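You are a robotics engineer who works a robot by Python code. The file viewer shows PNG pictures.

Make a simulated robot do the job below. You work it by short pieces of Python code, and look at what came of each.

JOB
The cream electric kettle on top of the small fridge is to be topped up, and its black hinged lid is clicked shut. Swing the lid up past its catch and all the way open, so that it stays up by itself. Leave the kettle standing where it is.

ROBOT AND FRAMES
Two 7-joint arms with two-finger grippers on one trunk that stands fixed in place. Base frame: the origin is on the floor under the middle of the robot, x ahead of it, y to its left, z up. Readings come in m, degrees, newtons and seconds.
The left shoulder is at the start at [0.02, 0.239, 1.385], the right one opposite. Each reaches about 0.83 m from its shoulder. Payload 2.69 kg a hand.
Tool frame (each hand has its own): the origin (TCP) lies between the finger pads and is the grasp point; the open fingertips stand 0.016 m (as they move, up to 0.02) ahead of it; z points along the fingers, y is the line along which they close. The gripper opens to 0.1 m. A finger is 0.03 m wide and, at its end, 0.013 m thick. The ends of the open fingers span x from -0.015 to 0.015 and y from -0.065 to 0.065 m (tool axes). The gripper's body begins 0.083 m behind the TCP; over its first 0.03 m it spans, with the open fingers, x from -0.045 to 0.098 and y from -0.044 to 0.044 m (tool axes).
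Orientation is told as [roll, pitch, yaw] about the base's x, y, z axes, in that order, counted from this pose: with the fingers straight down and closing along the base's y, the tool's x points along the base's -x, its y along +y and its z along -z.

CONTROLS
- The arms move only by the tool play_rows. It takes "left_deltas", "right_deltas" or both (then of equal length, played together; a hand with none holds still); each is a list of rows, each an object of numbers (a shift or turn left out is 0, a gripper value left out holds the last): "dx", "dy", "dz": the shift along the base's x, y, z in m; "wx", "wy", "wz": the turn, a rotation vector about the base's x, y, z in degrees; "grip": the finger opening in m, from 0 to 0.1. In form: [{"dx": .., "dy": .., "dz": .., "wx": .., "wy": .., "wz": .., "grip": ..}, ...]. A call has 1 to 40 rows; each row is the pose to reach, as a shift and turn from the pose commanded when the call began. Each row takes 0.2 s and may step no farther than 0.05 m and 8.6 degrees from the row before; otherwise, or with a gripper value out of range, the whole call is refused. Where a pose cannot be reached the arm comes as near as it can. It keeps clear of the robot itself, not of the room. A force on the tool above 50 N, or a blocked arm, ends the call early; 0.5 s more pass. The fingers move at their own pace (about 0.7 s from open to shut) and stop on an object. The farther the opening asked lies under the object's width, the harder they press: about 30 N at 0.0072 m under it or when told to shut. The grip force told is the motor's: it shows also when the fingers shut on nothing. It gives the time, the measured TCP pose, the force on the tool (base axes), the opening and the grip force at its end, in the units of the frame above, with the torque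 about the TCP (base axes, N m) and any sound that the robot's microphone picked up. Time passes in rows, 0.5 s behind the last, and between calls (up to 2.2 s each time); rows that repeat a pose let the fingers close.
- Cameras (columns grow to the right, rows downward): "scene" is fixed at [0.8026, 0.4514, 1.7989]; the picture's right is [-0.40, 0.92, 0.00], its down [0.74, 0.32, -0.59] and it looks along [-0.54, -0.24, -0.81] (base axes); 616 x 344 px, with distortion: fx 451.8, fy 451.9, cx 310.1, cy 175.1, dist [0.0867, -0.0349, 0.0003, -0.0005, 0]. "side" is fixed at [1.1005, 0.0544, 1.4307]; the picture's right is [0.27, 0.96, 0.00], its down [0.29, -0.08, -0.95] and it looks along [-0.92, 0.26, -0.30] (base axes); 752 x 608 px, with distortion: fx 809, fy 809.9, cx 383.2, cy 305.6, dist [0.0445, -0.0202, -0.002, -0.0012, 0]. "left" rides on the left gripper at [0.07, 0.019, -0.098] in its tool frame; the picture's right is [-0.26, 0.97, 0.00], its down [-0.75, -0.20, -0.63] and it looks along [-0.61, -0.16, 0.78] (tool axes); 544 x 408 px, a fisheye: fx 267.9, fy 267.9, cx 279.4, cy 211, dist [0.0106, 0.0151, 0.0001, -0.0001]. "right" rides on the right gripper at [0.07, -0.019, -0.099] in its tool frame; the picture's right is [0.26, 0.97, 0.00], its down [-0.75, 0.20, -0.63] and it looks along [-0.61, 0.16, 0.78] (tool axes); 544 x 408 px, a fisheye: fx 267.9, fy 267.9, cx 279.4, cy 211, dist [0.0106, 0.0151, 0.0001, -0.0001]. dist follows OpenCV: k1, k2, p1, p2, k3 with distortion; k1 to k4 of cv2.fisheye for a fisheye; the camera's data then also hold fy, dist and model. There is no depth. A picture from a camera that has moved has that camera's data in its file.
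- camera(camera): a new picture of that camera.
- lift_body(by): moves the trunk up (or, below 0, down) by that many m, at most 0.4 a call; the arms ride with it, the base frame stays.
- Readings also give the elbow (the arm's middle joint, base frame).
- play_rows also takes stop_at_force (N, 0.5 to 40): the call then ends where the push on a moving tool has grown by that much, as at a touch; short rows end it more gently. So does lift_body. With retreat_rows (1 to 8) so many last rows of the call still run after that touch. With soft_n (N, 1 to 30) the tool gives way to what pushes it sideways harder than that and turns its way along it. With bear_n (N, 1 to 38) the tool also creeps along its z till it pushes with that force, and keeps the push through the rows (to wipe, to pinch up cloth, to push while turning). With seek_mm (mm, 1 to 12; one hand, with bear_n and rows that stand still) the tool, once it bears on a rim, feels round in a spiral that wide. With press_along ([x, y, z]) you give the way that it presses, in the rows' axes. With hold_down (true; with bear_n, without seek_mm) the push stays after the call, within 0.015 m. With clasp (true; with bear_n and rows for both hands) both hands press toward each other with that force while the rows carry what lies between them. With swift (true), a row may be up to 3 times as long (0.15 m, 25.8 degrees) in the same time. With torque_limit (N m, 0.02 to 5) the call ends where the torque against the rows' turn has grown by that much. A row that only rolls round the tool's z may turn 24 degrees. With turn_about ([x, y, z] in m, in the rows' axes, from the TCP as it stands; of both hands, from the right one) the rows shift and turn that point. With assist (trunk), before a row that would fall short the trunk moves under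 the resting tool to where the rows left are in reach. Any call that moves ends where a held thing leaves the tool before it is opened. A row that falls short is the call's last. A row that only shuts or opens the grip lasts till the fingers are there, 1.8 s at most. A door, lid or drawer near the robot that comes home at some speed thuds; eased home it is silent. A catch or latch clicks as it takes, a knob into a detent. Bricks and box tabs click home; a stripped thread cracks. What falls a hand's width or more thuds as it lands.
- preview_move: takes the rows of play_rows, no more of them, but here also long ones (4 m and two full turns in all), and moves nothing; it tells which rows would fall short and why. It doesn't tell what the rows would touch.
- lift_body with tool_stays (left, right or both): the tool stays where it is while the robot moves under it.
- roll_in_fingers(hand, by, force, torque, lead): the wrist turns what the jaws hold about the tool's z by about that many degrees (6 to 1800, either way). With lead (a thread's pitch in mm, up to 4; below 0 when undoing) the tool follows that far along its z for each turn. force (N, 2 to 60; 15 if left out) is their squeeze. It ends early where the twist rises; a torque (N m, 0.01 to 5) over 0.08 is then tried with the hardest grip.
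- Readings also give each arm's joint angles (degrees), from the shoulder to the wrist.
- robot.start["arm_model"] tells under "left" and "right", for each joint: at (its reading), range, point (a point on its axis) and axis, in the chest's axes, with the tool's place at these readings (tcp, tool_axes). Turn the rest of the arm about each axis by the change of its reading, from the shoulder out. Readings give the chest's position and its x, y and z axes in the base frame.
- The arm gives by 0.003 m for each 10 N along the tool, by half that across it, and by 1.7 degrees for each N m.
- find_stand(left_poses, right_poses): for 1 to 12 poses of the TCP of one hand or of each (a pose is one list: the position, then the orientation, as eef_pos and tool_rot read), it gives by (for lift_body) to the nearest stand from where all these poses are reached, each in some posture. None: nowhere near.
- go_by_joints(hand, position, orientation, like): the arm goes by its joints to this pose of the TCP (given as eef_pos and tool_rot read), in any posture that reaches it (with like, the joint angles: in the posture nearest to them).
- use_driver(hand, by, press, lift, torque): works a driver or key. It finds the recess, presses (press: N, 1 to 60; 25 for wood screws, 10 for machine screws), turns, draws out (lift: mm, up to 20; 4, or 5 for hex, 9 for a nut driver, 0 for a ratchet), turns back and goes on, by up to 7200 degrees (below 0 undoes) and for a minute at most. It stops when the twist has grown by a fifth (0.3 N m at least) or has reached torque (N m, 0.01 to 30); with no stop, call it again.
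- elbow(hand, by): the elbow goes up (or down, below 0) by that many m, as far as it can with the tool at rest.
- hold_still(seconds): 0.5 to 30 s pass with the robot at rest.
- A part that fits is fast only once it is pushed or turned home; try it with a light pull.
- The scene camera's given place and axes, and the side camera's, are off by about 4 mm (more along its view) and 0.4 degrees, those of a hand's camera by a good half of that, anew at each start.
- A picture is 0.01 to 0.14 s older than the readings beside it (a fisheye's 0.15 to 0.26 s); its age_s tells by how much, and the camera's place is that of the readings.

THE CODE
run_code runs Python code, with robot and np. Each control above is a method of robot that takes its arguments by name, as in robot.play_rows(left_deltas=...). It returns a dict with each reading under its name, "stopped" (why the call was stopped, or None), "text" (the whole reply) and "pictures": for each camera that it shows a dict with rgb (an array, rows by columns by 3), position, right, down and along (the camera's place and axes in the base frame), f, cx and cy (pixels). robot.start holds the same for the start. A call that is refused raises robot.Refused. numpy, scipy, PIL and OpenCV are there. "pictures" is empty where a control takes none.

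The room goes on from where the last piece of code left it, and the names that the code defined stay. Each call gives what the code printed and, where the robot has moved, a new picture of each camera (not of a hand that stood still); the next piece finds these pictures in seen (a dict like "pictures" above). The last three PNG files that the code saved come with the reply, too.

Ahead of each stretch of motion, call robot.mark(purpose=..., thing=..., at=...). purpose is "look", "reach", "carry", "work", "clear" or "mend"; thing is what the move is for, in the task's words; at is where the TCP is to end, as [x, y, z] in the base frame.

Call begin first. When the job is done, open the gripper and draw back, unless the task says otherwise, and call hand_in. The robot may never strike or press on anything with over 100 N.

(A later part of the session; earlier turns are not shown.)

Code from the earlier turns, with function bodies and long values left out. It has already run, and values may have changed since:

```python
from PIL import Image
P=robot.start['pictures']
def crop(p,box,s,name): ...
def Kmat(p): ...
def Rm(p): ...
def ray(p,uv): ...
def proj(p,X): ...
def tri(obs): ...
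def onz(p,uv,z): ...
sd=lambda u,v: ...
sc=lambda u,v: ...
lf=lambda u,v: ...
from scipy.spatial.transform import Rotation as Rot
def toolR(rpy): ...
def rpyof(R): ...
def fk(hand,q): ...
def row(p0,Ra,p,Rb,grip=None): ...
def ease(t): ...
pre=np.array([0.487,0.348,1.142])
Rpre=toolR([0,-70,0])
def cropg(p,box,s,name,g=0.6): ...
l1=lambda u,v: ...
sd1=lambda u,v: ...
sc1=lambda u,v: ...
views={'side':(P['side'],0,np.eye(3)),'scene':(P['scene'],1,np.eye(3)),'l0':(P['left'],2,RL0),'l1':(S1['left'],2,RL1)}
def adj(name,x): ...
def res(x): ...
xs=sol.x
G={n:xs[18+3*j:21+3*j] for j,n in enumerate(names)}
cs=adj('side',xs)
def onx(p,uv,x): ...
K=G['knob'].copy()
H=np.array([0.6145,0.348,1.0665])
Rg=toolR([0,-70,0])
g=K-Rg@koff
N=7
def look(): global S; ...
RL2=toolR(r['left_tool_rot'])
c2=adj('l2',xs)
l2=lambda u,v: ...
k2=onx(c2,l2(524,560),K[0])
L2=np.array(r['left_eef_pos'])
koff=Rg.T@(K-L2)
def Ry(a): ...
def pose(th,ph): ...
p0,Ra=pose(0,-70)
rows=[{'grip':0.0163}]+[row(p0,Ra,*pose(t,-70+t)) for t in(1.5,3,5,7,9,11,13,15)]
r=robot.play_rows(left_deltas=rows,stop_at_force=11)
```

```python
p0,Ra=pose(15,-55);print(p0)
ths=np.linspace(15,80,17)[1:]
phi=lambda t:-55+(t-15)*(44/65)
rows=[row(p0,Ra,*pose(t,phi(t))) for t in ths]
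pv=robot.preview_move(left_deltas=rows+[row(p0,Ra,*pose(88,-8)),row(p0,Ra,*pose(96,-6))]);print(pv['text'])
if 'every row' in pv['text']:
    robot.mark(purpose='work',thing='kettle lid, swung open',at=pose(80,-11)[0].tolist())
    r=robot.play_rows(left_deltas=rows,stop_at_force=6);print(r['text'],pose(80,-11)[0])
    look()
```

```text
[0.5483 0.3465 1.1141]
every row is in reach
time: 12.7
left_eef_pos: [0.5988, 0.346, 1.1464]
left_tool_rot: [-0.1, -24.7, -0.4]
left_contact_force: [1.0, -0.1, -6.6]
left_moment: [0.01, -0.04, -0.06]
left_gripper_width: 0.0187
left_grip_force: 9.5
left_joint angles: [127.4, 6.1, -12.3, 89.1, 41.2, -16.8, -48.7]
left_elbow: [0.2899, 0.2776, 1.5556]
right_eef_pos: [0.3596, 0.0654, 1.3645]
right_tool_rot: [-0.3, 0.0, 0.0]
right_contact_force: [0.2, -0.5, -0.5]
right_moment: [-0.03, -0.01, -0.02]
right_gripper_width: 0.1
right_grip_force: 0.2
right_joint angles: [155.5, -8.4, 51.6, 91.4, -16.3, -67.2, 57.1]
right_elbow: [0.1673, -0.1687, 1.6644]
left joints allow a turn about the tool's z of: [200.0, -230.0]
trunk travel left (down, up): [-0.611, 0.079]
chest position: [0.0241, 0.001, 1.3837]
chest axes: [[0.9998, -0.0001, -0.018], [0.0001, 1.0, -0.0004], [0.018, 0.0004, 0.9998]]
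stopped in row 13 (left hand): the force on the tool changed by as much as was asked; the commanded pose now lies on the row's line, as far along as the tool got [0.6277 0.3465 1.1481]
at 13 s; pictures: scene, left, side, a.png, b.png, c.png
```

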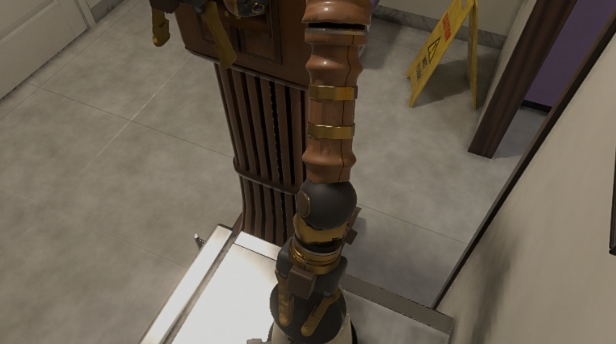

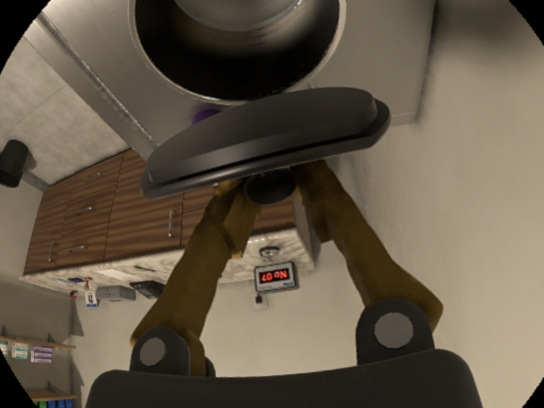

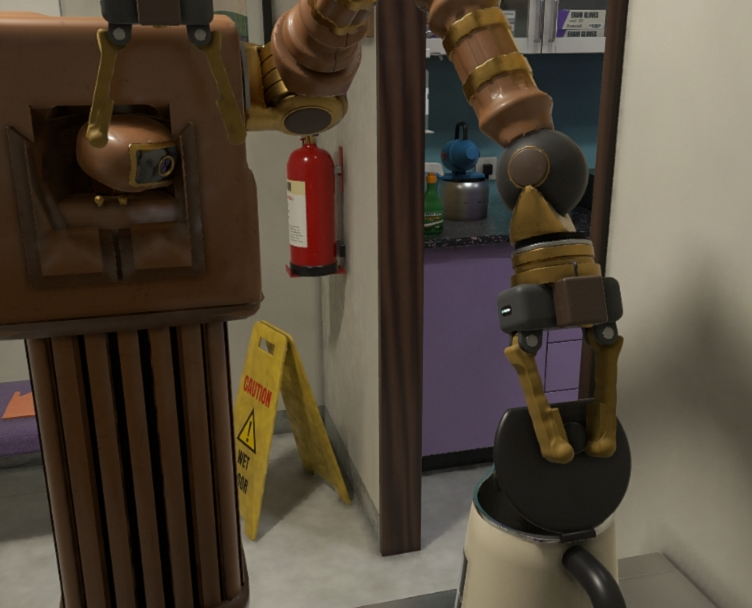

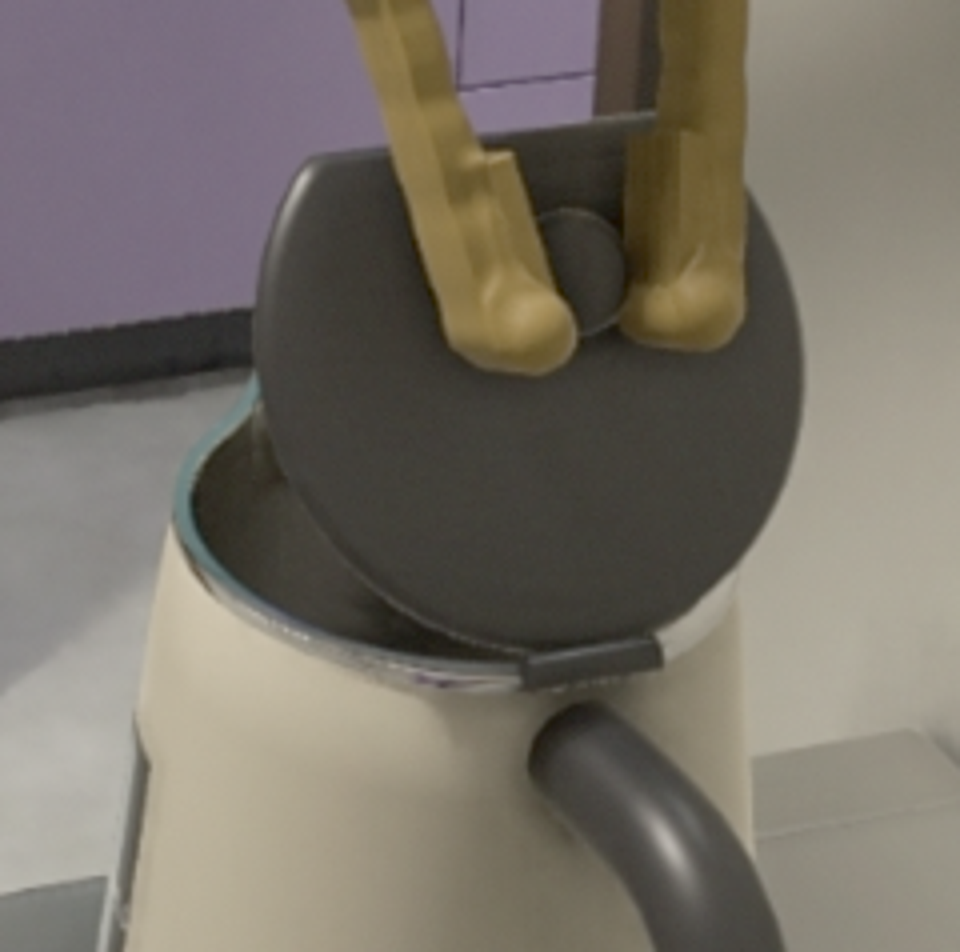

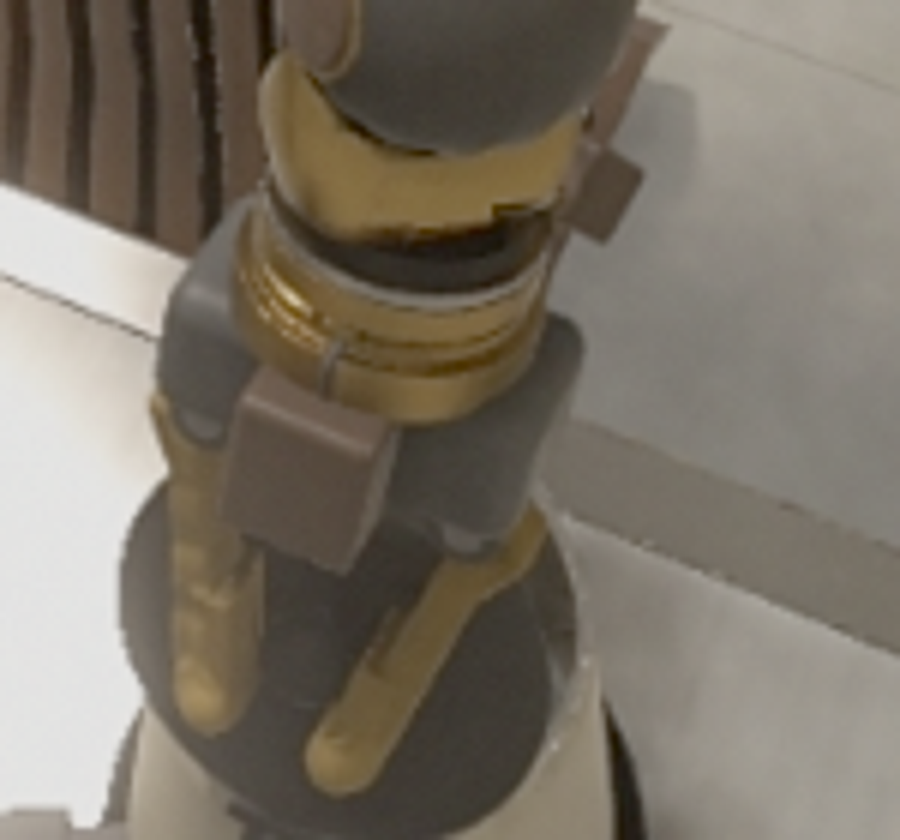

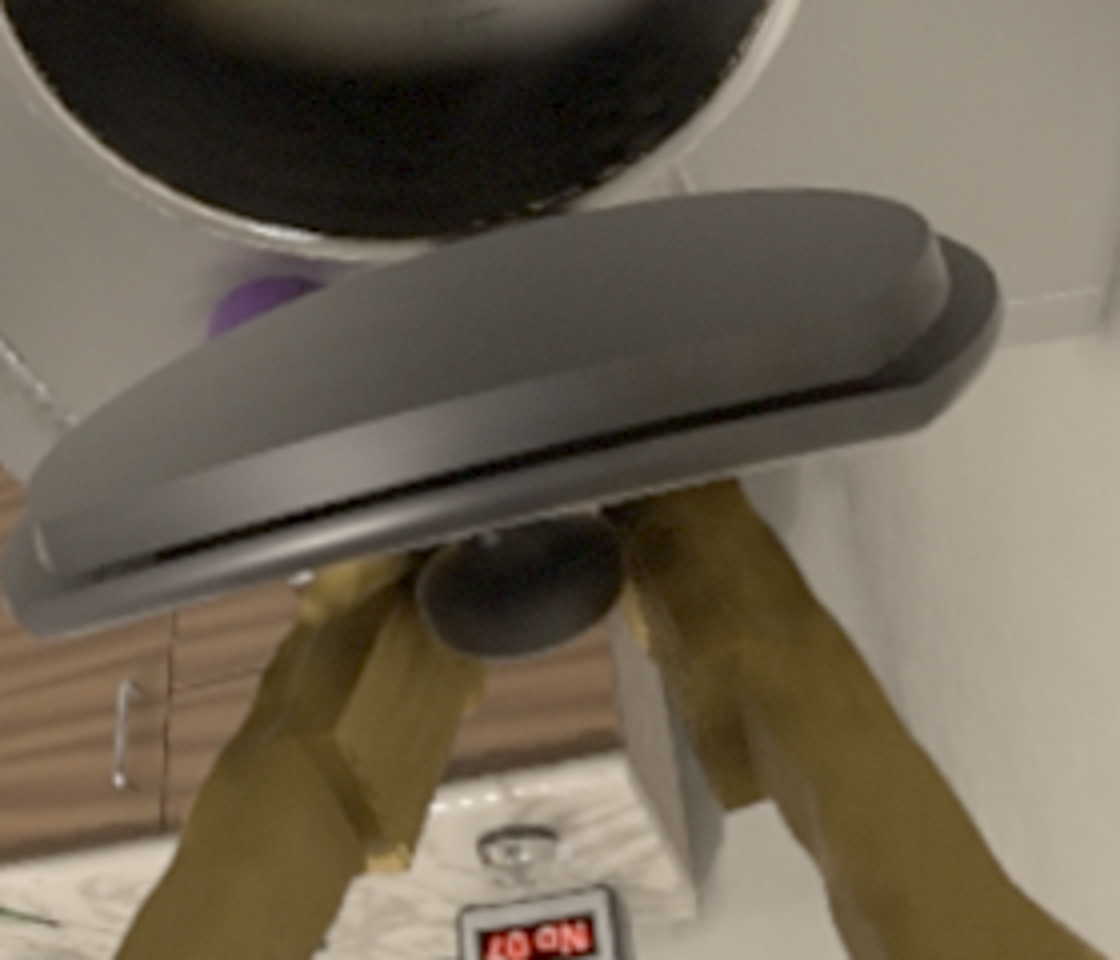

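```python
L3=np.array(r['left_eef_pos']);RL3=toolR(r['left_tool_rot']);S3=dict(S)
views['l3']=(S['left'],2,RL3);c3=adj('l3',xs);cc=adj('scene',xs)
sd2=lambda u,v:(430+u/4-.5,370+v/4-.5)
sc2=lambda u,v:(250+u/6-.5,204+v/6-.5)
k3=tri([(cs,sd2(564,270)),(c3,l2(520,582))]);print('knob',k3,'tool',RL3.T@(k3[0]-L3))
cm=tri([(cs,sd2(308,157)),(c3,l2(38,636))]);print('cutm',cm)
hm=tri([(cs,sd2(527,674)),(cc,sc2(234,815))]);print('hm',hm)
def ony(p,uv,y):
    o,d=ray(p,uv);return o+d*(y-o[1])/d[1]
print('cutp',ony(c3,l2(925,428),cm[0][1]+0.079))
print(pose(60,-24.7)[0], H+Ry(60)@(K-H), H+Ry(60)@(G['cutm']-H))
def pair(c,box,s,name,A,B):
    ims=[]
    for p in(A[c],B[c]):
        a=(255*(np.asarray(p['rgb'])/255.)**0.6).astype(np.uint8);im=Image.fromarray(a).crop(box);ims.append(np.asarray(im.resize((im.width*s,im.height*s),Image.BICUBIC)))
    Image.fromarray(np.vstack(ims)).save(name)
pair('side',(450,508,640,608),6,'a.png',P,S)
pair('scene',(240,294,380,344),8,'b.png',P,S)
```

```text
knob (array([0.5949, 0.3435, 1.1427]), [0.0001, 0.0001]) tool [ 0.0051 -0.0025  0.0018]
cutm (array([0.5627, 0.3039, 1.1568]), [0.0003, 0.0003])
hm (array([0.6149, 0.3324, 1.0667]), [0.0018, 0.0018])
cutp [0.5597 0.3829 1.1598]
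[0.5997 0.3465 1.1475] [0.5983 0.3471 1.141 ] [0.5627 0.3089 1.1564]
at 13 s; pictures: a.png, b.png
```

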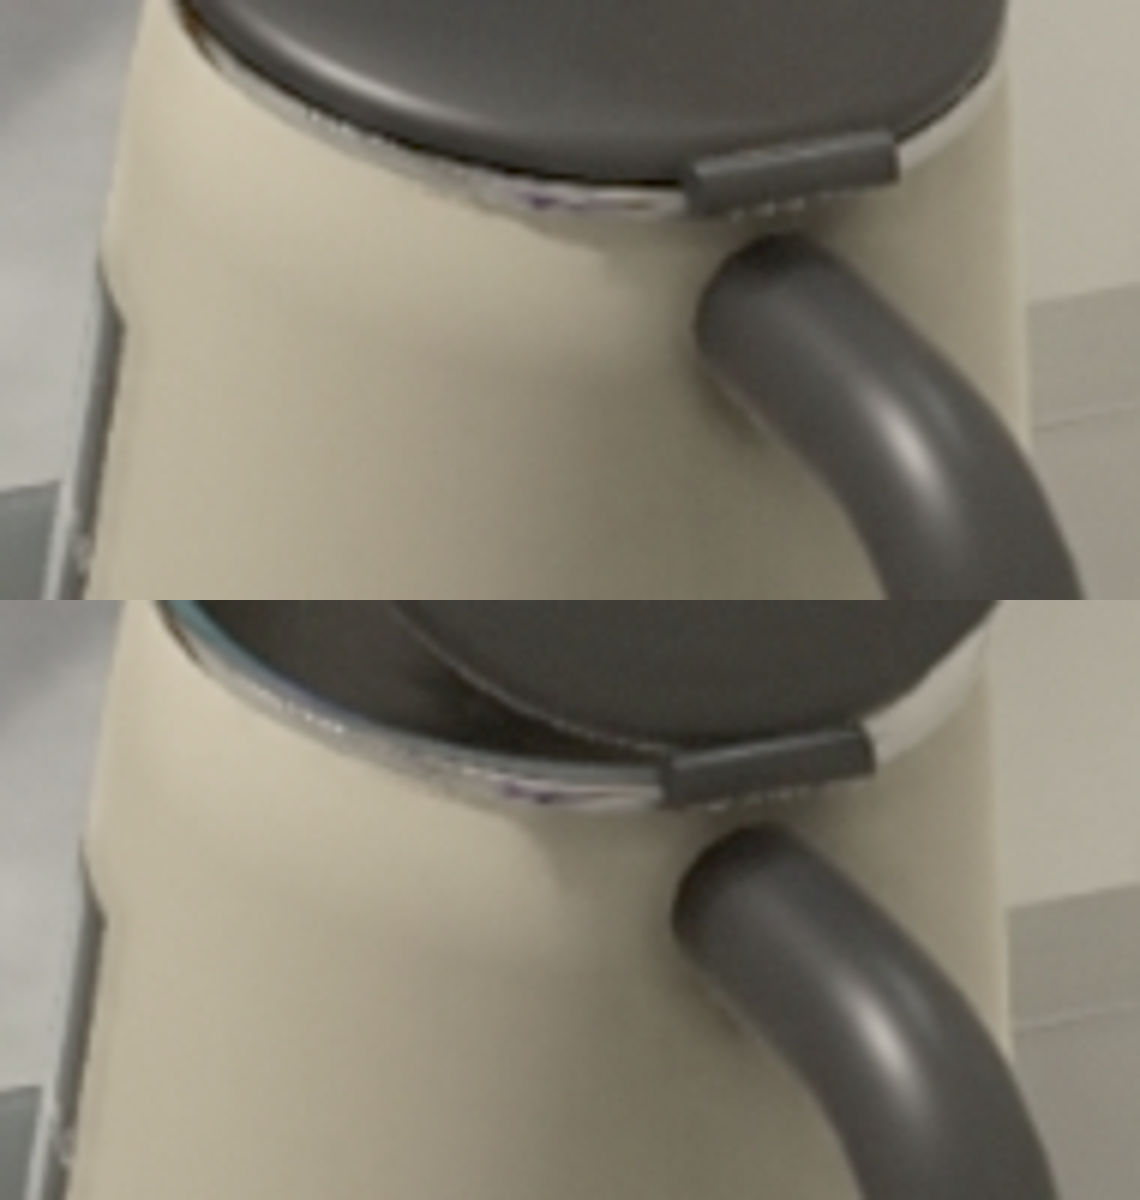

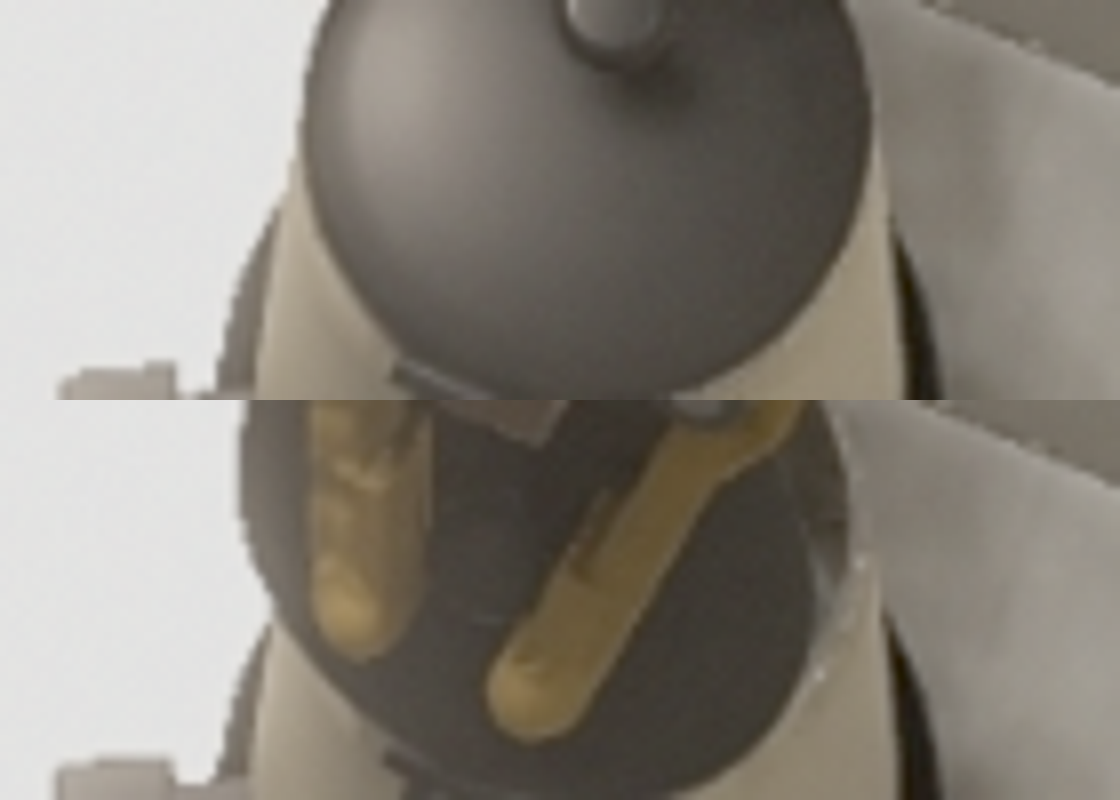

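```python
p0,Ra=pose(60,-24.7)
off=np.array([0.0005,0.002,-0.0035])
rows=[]
for t,s in zip((63,66,70,74,78,82),(0.45,0.8,1,1,1,1)):
    p,R=pose(t,-24.7+(t-60)*(18.7/22));rows.append(row(p0,Ra,p+s*off,R))
pv=robot.preview_move(left_deltas=rows);print(pv['text'])
if 'every row' in pv['text']:
    robot.mark(purpose='work',thing='kettle lid, swung open',at=(p+off).tolist())
    r=robot.play_rows(left_deltas=rows,stop_at_force=9);print(r['text'],p+off)
    look();pair('side',(450,508,640,608),6,'b.png',P,S)
```

```text
every row is in reach
time: 14.6
left_eef_pos: [0.6287, 0.3472, 1.1452]
left_tool_rot: [-0.4, -5.7, 0.3]
left_contact_force: [0.7, -0.9, -1.7]
left_moment: [0.02, -0.01, 0.04]
left_gripper_width: 0.0183
left_grip_force: 8.4
left_joint angles: [111.8, -0.7, -26.6, 56.1, 32.4, -55.3, -26.4]
left_elbow: [0.3309, 0.2439, 1.4798]
right_eef_pos: [0.3574, 0.0643, 1.3652]
right_tool_rot: [-0.3, 0.0, 0.0]
right_contact_force: [-0.1, -0.3, -0.2]
right_moment: [0.02, 0.01, -0.03]
right_gripper_width: 0.1
right_grip_force: 0.2
right_joint angles: [155.5, -8.4, 51.6, 91.4, -16.3, -67.1, 57.1]
right_elbow: [0.1673, -0.1687, 1.6644]
left joints allow a turn about the tool's z of: [160.0, -200.0]
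trunk travel left (down, up): [-0.611, 0.079]
chest position: [0.024, -0.0001, 1.3828]
chest axes: [[0.9998, 0.0, -0.0175], [0.0, 1.0, 0.0], [0.0175, 0.0, 0.9998]] [0.6313 0.3485 1.1439]
at 15 s; pictures: scene, left, side, a.png, c.png, b.png
```

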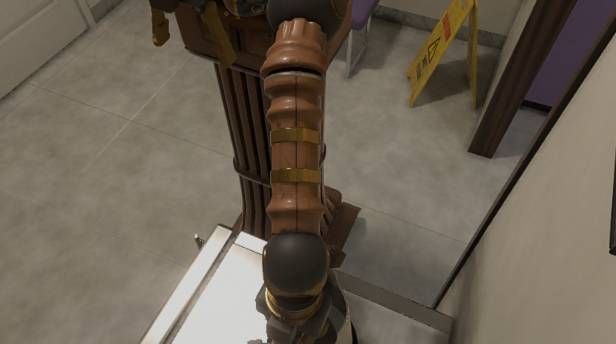

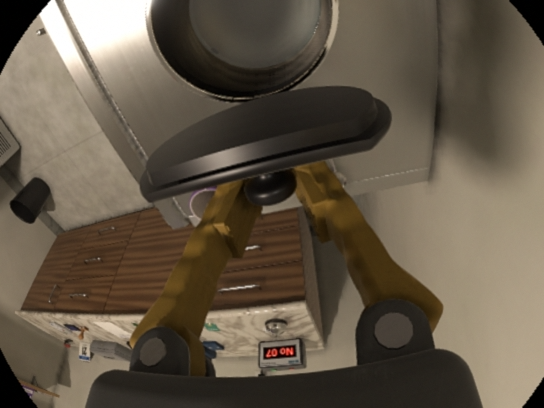

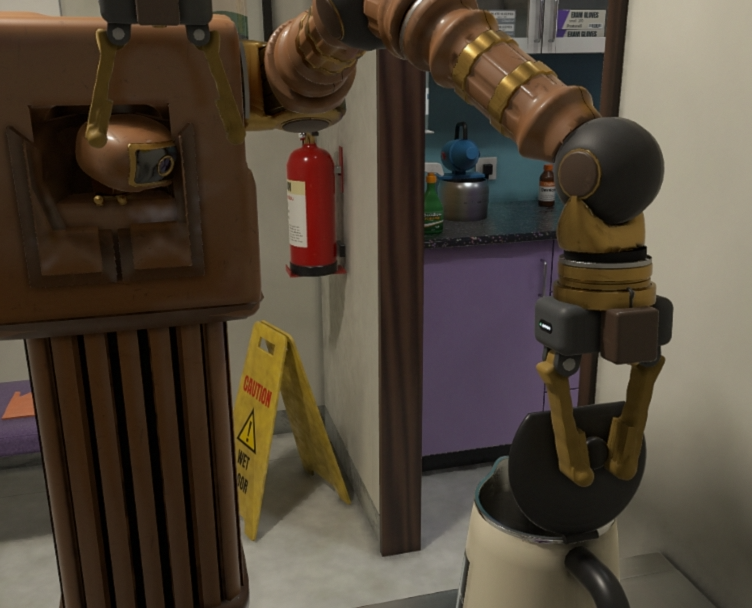

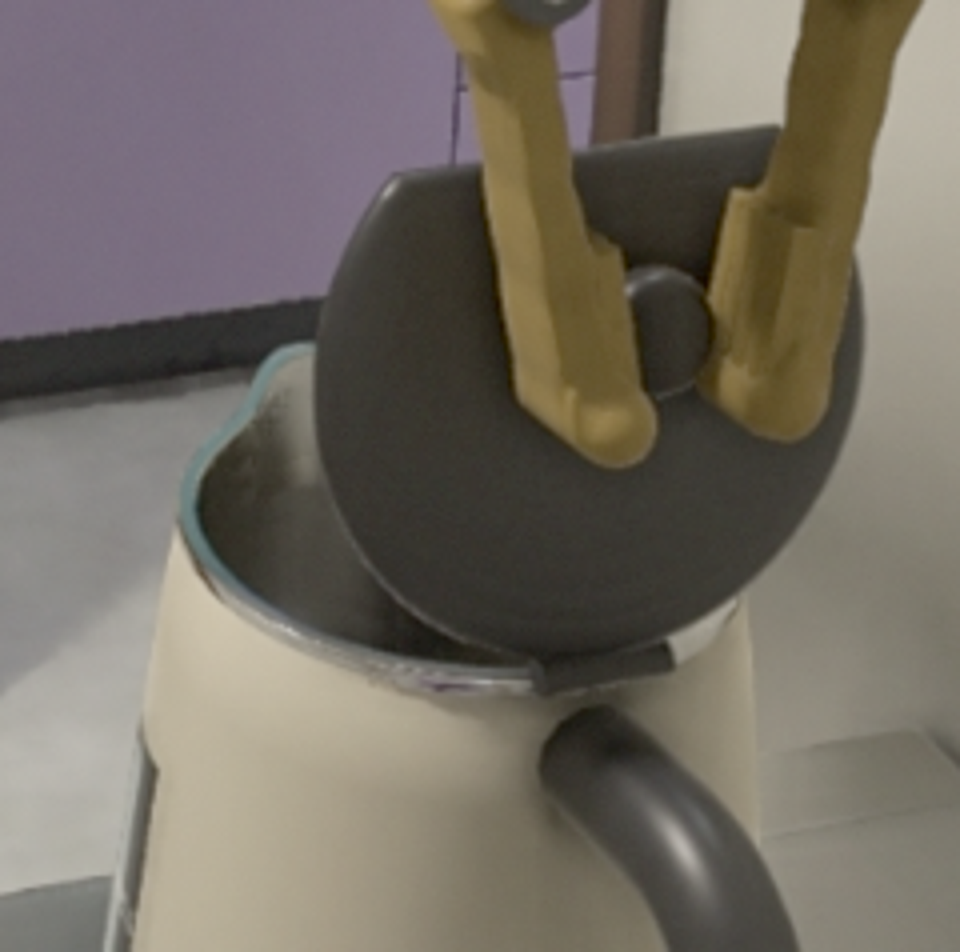

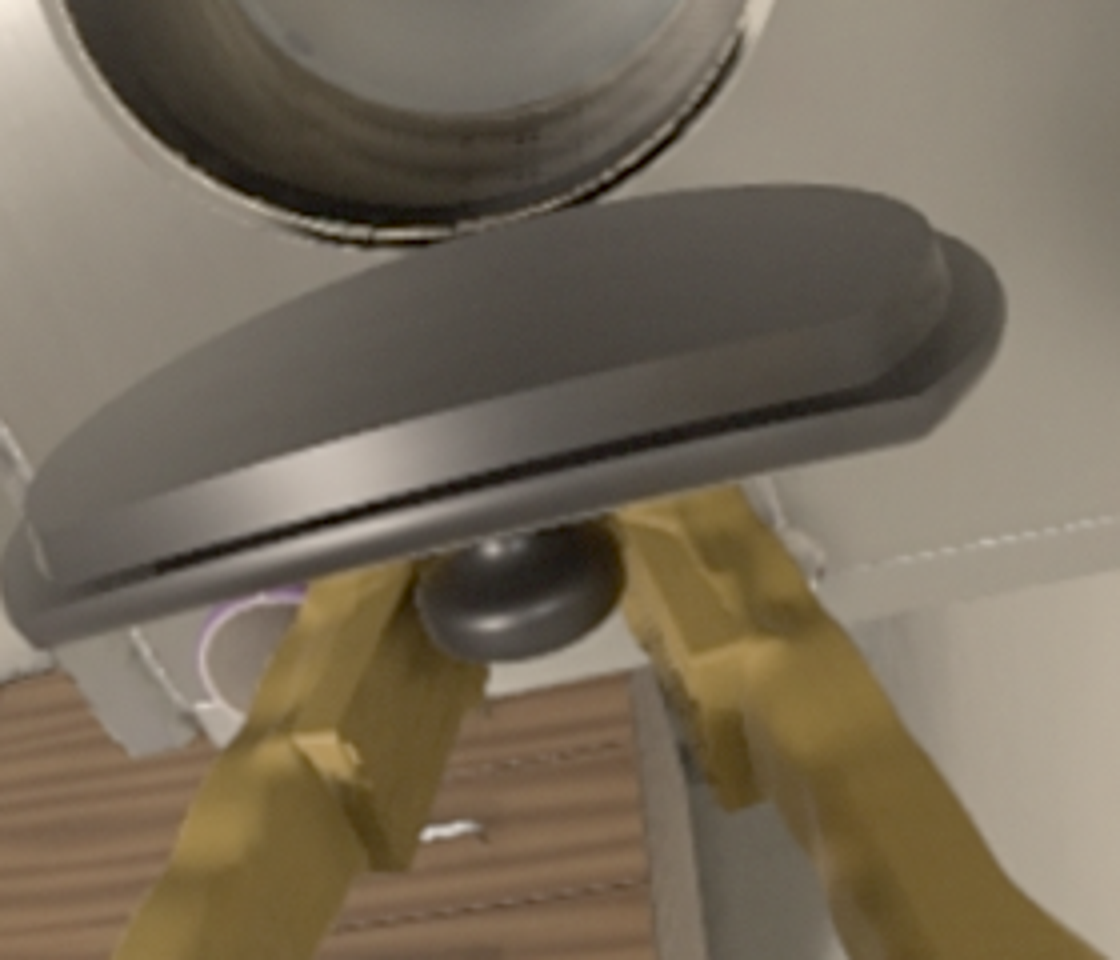

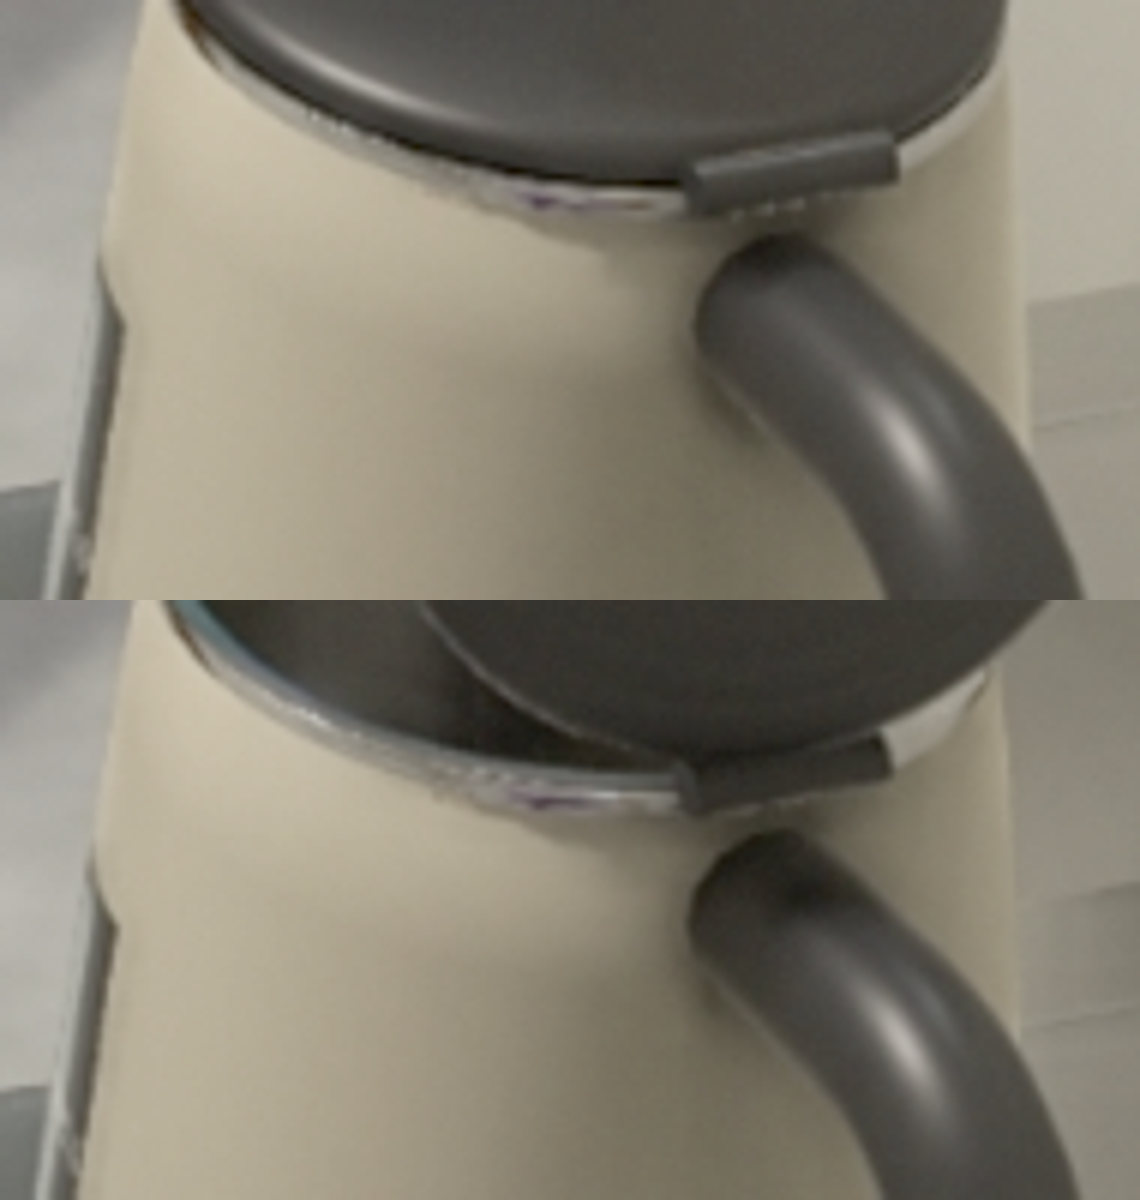

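```python
L4=np.array(r['left_eef_pos']);RL4=toolR(r['left_tool_rot']);S4=dict(S)
views['l4']=(S['left'],2,RL4);c4=adj('l4',xs)
k4=tri([(cs,sd2(655,332)),(c4,l2(521,586))]);print('knob',k4,'tool',RL4.T@(k4[0]-L4))
cm4=tri([(cs,sd2(393,176)),(c4,l2(42,646))]);cp4=tri([(cs,sd2(778,126)),(c4,l2(928,434))]);print(cm4,cp4)
def ang(X,X0): 
    a=X-H;b=X0-H;return np.degrees(np.arctan2(a[2],-a[0])-np.arctan2(b[2],-b[0])),np.hypot(a[0],a[2]),np.hypot(b[0],b[2])
print(ang(k4[0],K),ang(cm4[0],G['cutm']),ang(cp4[0],G['cutp']))
p0,Ra=pose(82,-6)
for tE,pE in[(98,-4),(98,-5),(98,-6),(100,-5),(100,-6),(100,-7),(102,-6),(102,-7)]:
    rows=[]
    for s in np.linspace(0,1,8)[1:]:
        p,R=pose(82+(tE-82)*s,-6+(pE+6)*s);rows.append(row(p0,Ra,p+s*np.array([0,0.0005,-0.0025]),R))
    print(tE,pE,p+off,robot.preview_move(left_deltas=rows)['text'])
```

```text
knob (array([0.6236, 0.3463, 1.1436]), [0.0004, 0.0004]) tool [ 0.0053 -0.0009  0.001 ]
(array([0.5977, 0.3057, 1.1681]), [0.001, 0.001]) (array([0.5968, 0.3861, 1.1687]), [0.0001, 0.0001])
(np.float64(78.97364864435396), np.float64(0.07766650010343033), np.float64(0.07627163740594863)) (np.float64(80.5326427648196), np.float64(0.10300584771459524), np.float64(0.10376162696454773)) (np.float64(79.88493189987483), np.float64(0.10371948284316126), np.float64(0.10441470662048197))
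98 -4 [0.6517 0.3485 1.1373] every row is in reach
98 -5 [0.6516 0.3485 1.1374] every row is in reach
98 -6 [0.6515 0.3485 1.1374] every row is in reach
100 -5 [0.654  0.3485 1.1362] every row is in reach
100 -6 [0.6539 0.3485 1.1362] every row is in reach
100 -7 [0.6538 0.3485 1.1363] every row is in reach
102 -6 [0.6562 0.3485 1.135 ] every row is in reach
102 -7 [0.6561 0.3485 1.135 ] every row is in reach
at 15 s; pictures: scene, side
```

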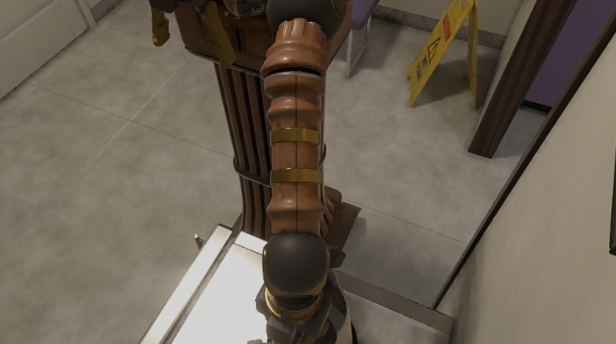

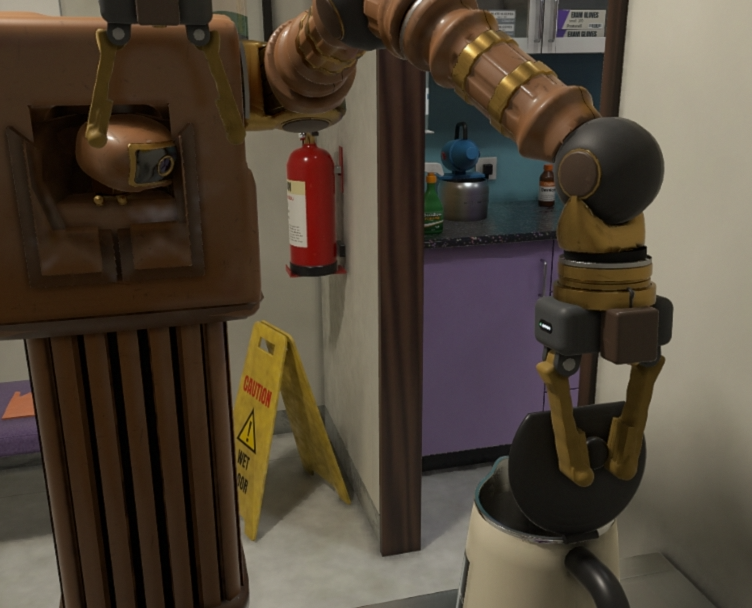

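```python
rows=[];tE,pE=100,-5.5
for s in np.linspace(0,1,8)[1:]:
    p,R=pose(82+(tE-82)*s,-6+(pE+6)*s);rows.append(row(p0,Ra,p+s*np.array([0,0.0008,-0.0025]),R))
tgt=p+off+np.array([0,0.0008,-0.0025])
robot.mark(purpose='work',thing='kettle lid, swung open',at=tgt.tolist())
r=robot.play_rows(left_deltas=rows,stop_at_force=4.5);print(r['text'],tgt)
def look():
    global S
    S={c:robot.camera(camera=c)['pictures'][c] for c in('side','scene','left')}
    cropg(S['side'],(450,370,700,608),4,'a.png');pair('side',(450,508,640,608),6,'b.png',P,S);cropg(S['left'],(120,40,420,280),4,'c.png')
look()
```

```text
time: 15.9
left_eef_pos: [0.6377, 0.3488, 1.143]
left_tool_rot: [-0.2, -5.9, -0.2]
left_contact_force: [-0.3, -0.6, -5.1]
left_moment: [0.02, -0.06, -0.05]
left_gripper_width: 0.0171
left_grip_force: 2.8
left_joint angles: [109.9, 0.0, -26.7, 51.9, 31.9, -57.1, -25.5]
left_elbow: [0.3309, 0.2512, 1.4719]
right_eef_pos: [0.3577, 0.0636, 1.3643]
right_tool_rot: [-0.3, 0.0, 0.0]
right_contact_force: [0.4, 0.5, 0.2]
right_moment: [-0.02, 0.0, 0.02]
right_gripper_width: 0.1
right_grip_force: 0.0
right_joint angles: [155.5, -8.3, 51.6, 91.7, -16.3, -67.0, 57.1]
right_elbow: [0.1654, -0.169, 1.6642]
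left joints allow a turn about the tool's z of: [160.0, -200.0]
trunk travel left (down, up): [-0.611, 0.079]
chest position: [0.0244, 0.0, 1.3827]
chest axes: [[0.9998, 0.0, -0.0178], [0.0, 1.0, -0.0001], [0.0178, 0.0001, 0.9998]]
stopped in row 4 (left hand): the force on the tool changed by as much as was asked; the commanded pose now lies on the row's line, as far along as the tool got [0.6539 0.3493 1.1337]
at 16 s; pictures: scene, left, side, a.png, b.png, c.png
```

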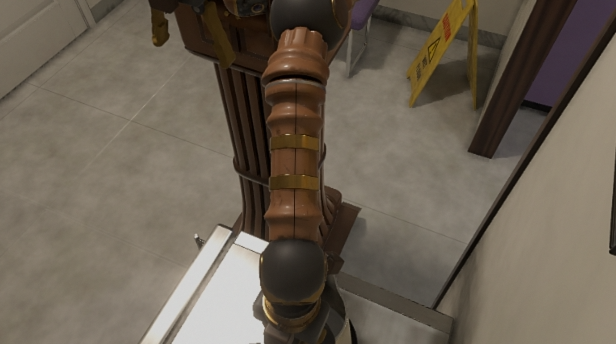

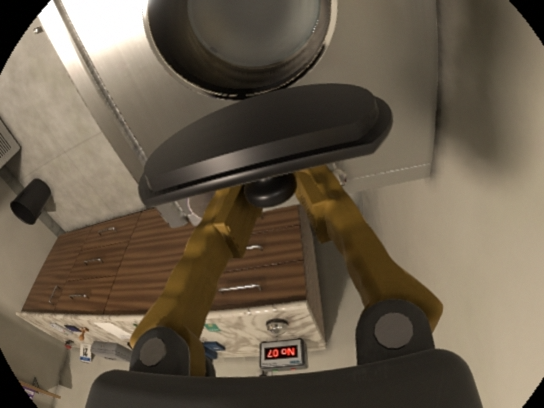

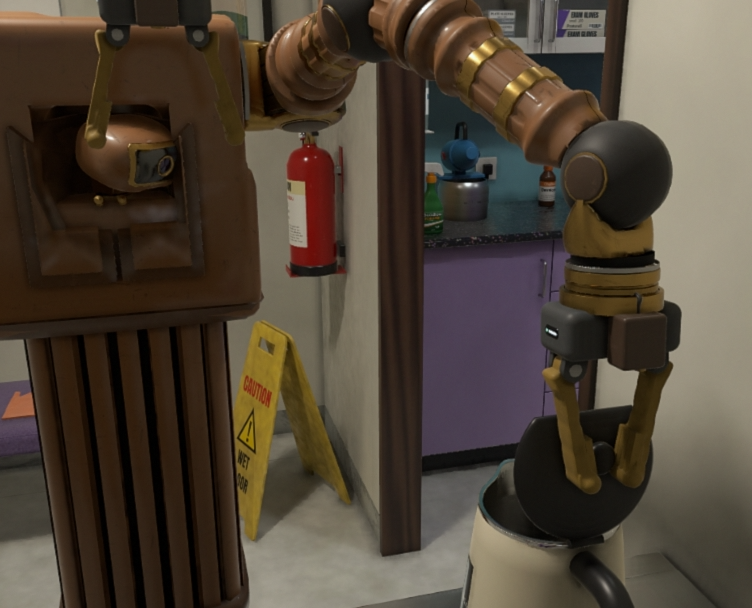

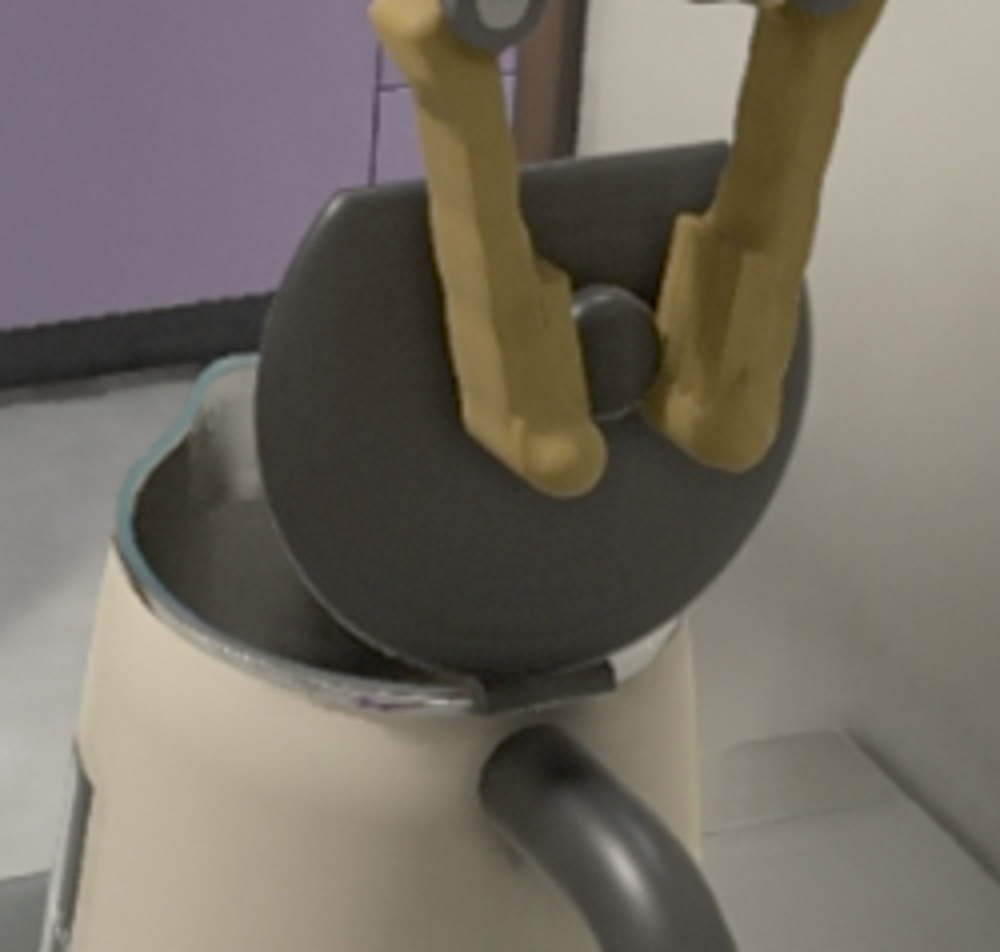

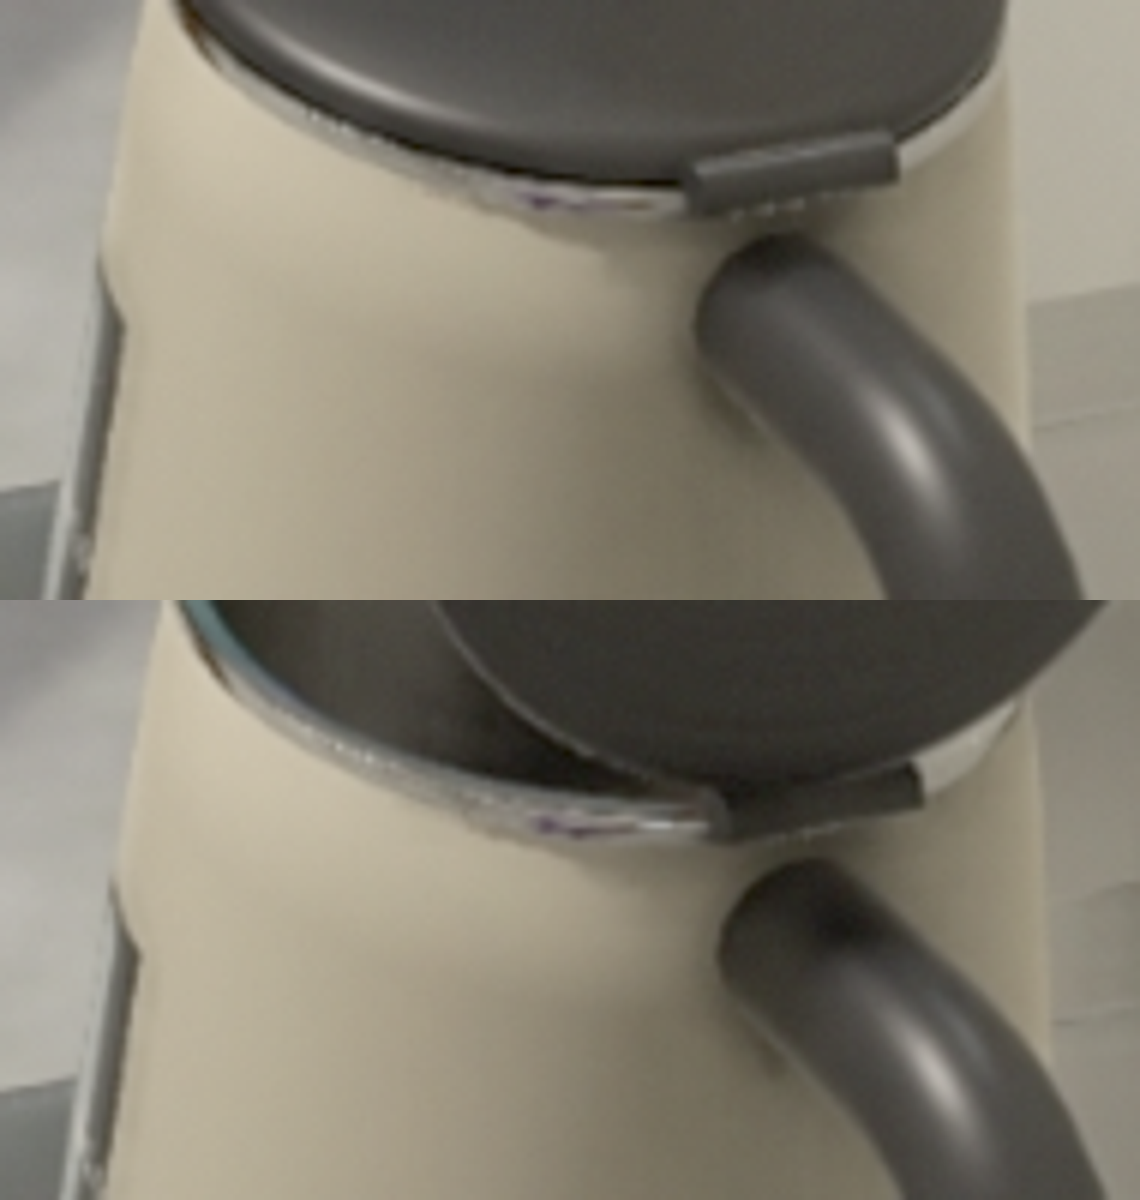

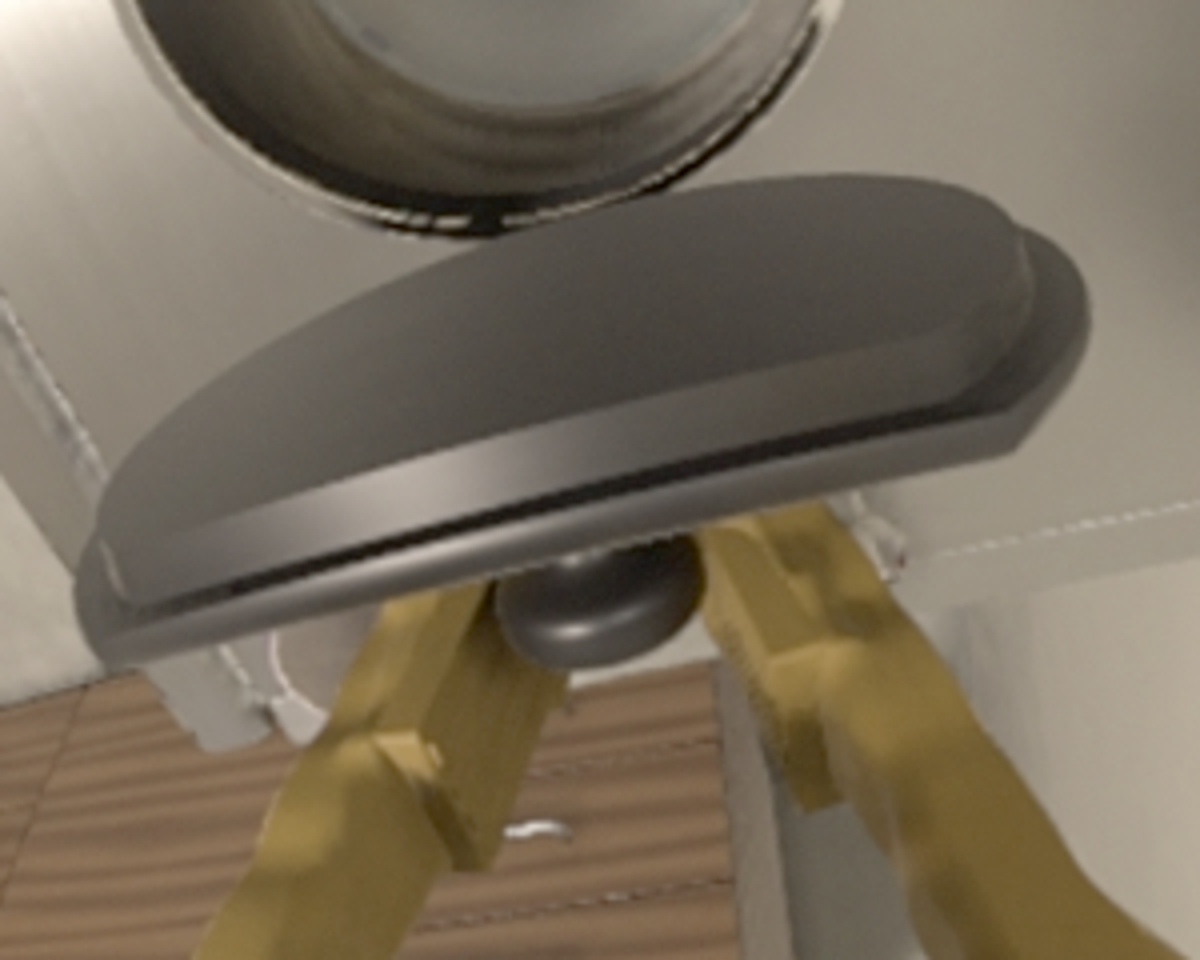

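```python
r5=r;S['right']=robot.camera(camera='right')['pictures']['right'];S5=dict(S)
pair('scene',(235,294,385,344),8,'a.png',P,S)
def pairh(c,box,s,name,A,B):
    ims=[]
    for p in(A[c],B[c]):
        a=(255*(np.asarray(p['rgb'])/255.)**0.6).astype(np.uint8);im=Image.fromarray(a).crop(box);ims.append(np.asarray(im.resize((im.width*s,im.height*s),Image.BICUBIC)))
    Image.fromarray(np.hstack(ims)).save(name)
pairh('right',(310,120,425,260),7,'b.png',P,S)
pairh('left',(110,0,420,260),3,'c.png',S4,S)
print({a:b for a,b in S['right'].items() if a!='rgb'})
L5=np.array(r['left_eef_pos']);RL5=toolR(r['left_tool_rot'])
views['l5']=(S['left'],2,RL5);c5=adj('l5',xs)
sd3=lambda u,v:(450+u/4-.5,370+v/4-.5)
l3=lambda u,v:(120+u/4-.5,40+v/4-.5)
k5=tri([(cs,sd3(603,352)),(c5,l3(601,593))]);print('knob',k5,'tool',RL5.T@(k5[0]-L5))
cm5=tri([(cs,sd3(337,193)),(c5,l3(112,668))]);cp5=tri([(cs,sd3(725,142)),(c5,l3(1016,452))]);print(cm5,cp5)
print(onz(cs,(450+722/6-.5,508+(817-600)/6-.5),1.0675))
```

```text
{'position': array([0.2878, 0.0451, 1.4637]), 'right': array([-0.2585,  0.9661, -0.0053]), 'down': array([0.7507, 0.2043, 0.6283]), 'along': array([ 0.6079,  0.1584, -0.778 ]), 'f': 267.9, 'cx': 279.4, 'cy': 211.0, 'fy': 267.9, 'dist': array([ 0.0106,  0.0151,  0.0001, -0.0001]), 'model': 'fisheye', 'age_s': 0.236}
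knob (array([0.6325, 0.3465, 1.1441]), [0.0007, 0.0007]) tool [ 0.0051 -0.0023 -0.0016]
(array([0.607 , 0.3057, 1.1691]), [0.0005, 0.0005]) (array([0.6064, 0.386 , 1.1696]), [0.0001, 0.0001])
[0.6227 0.3337 1.0675]
at 16 s; pictures: a.png, b.png, c.png
```

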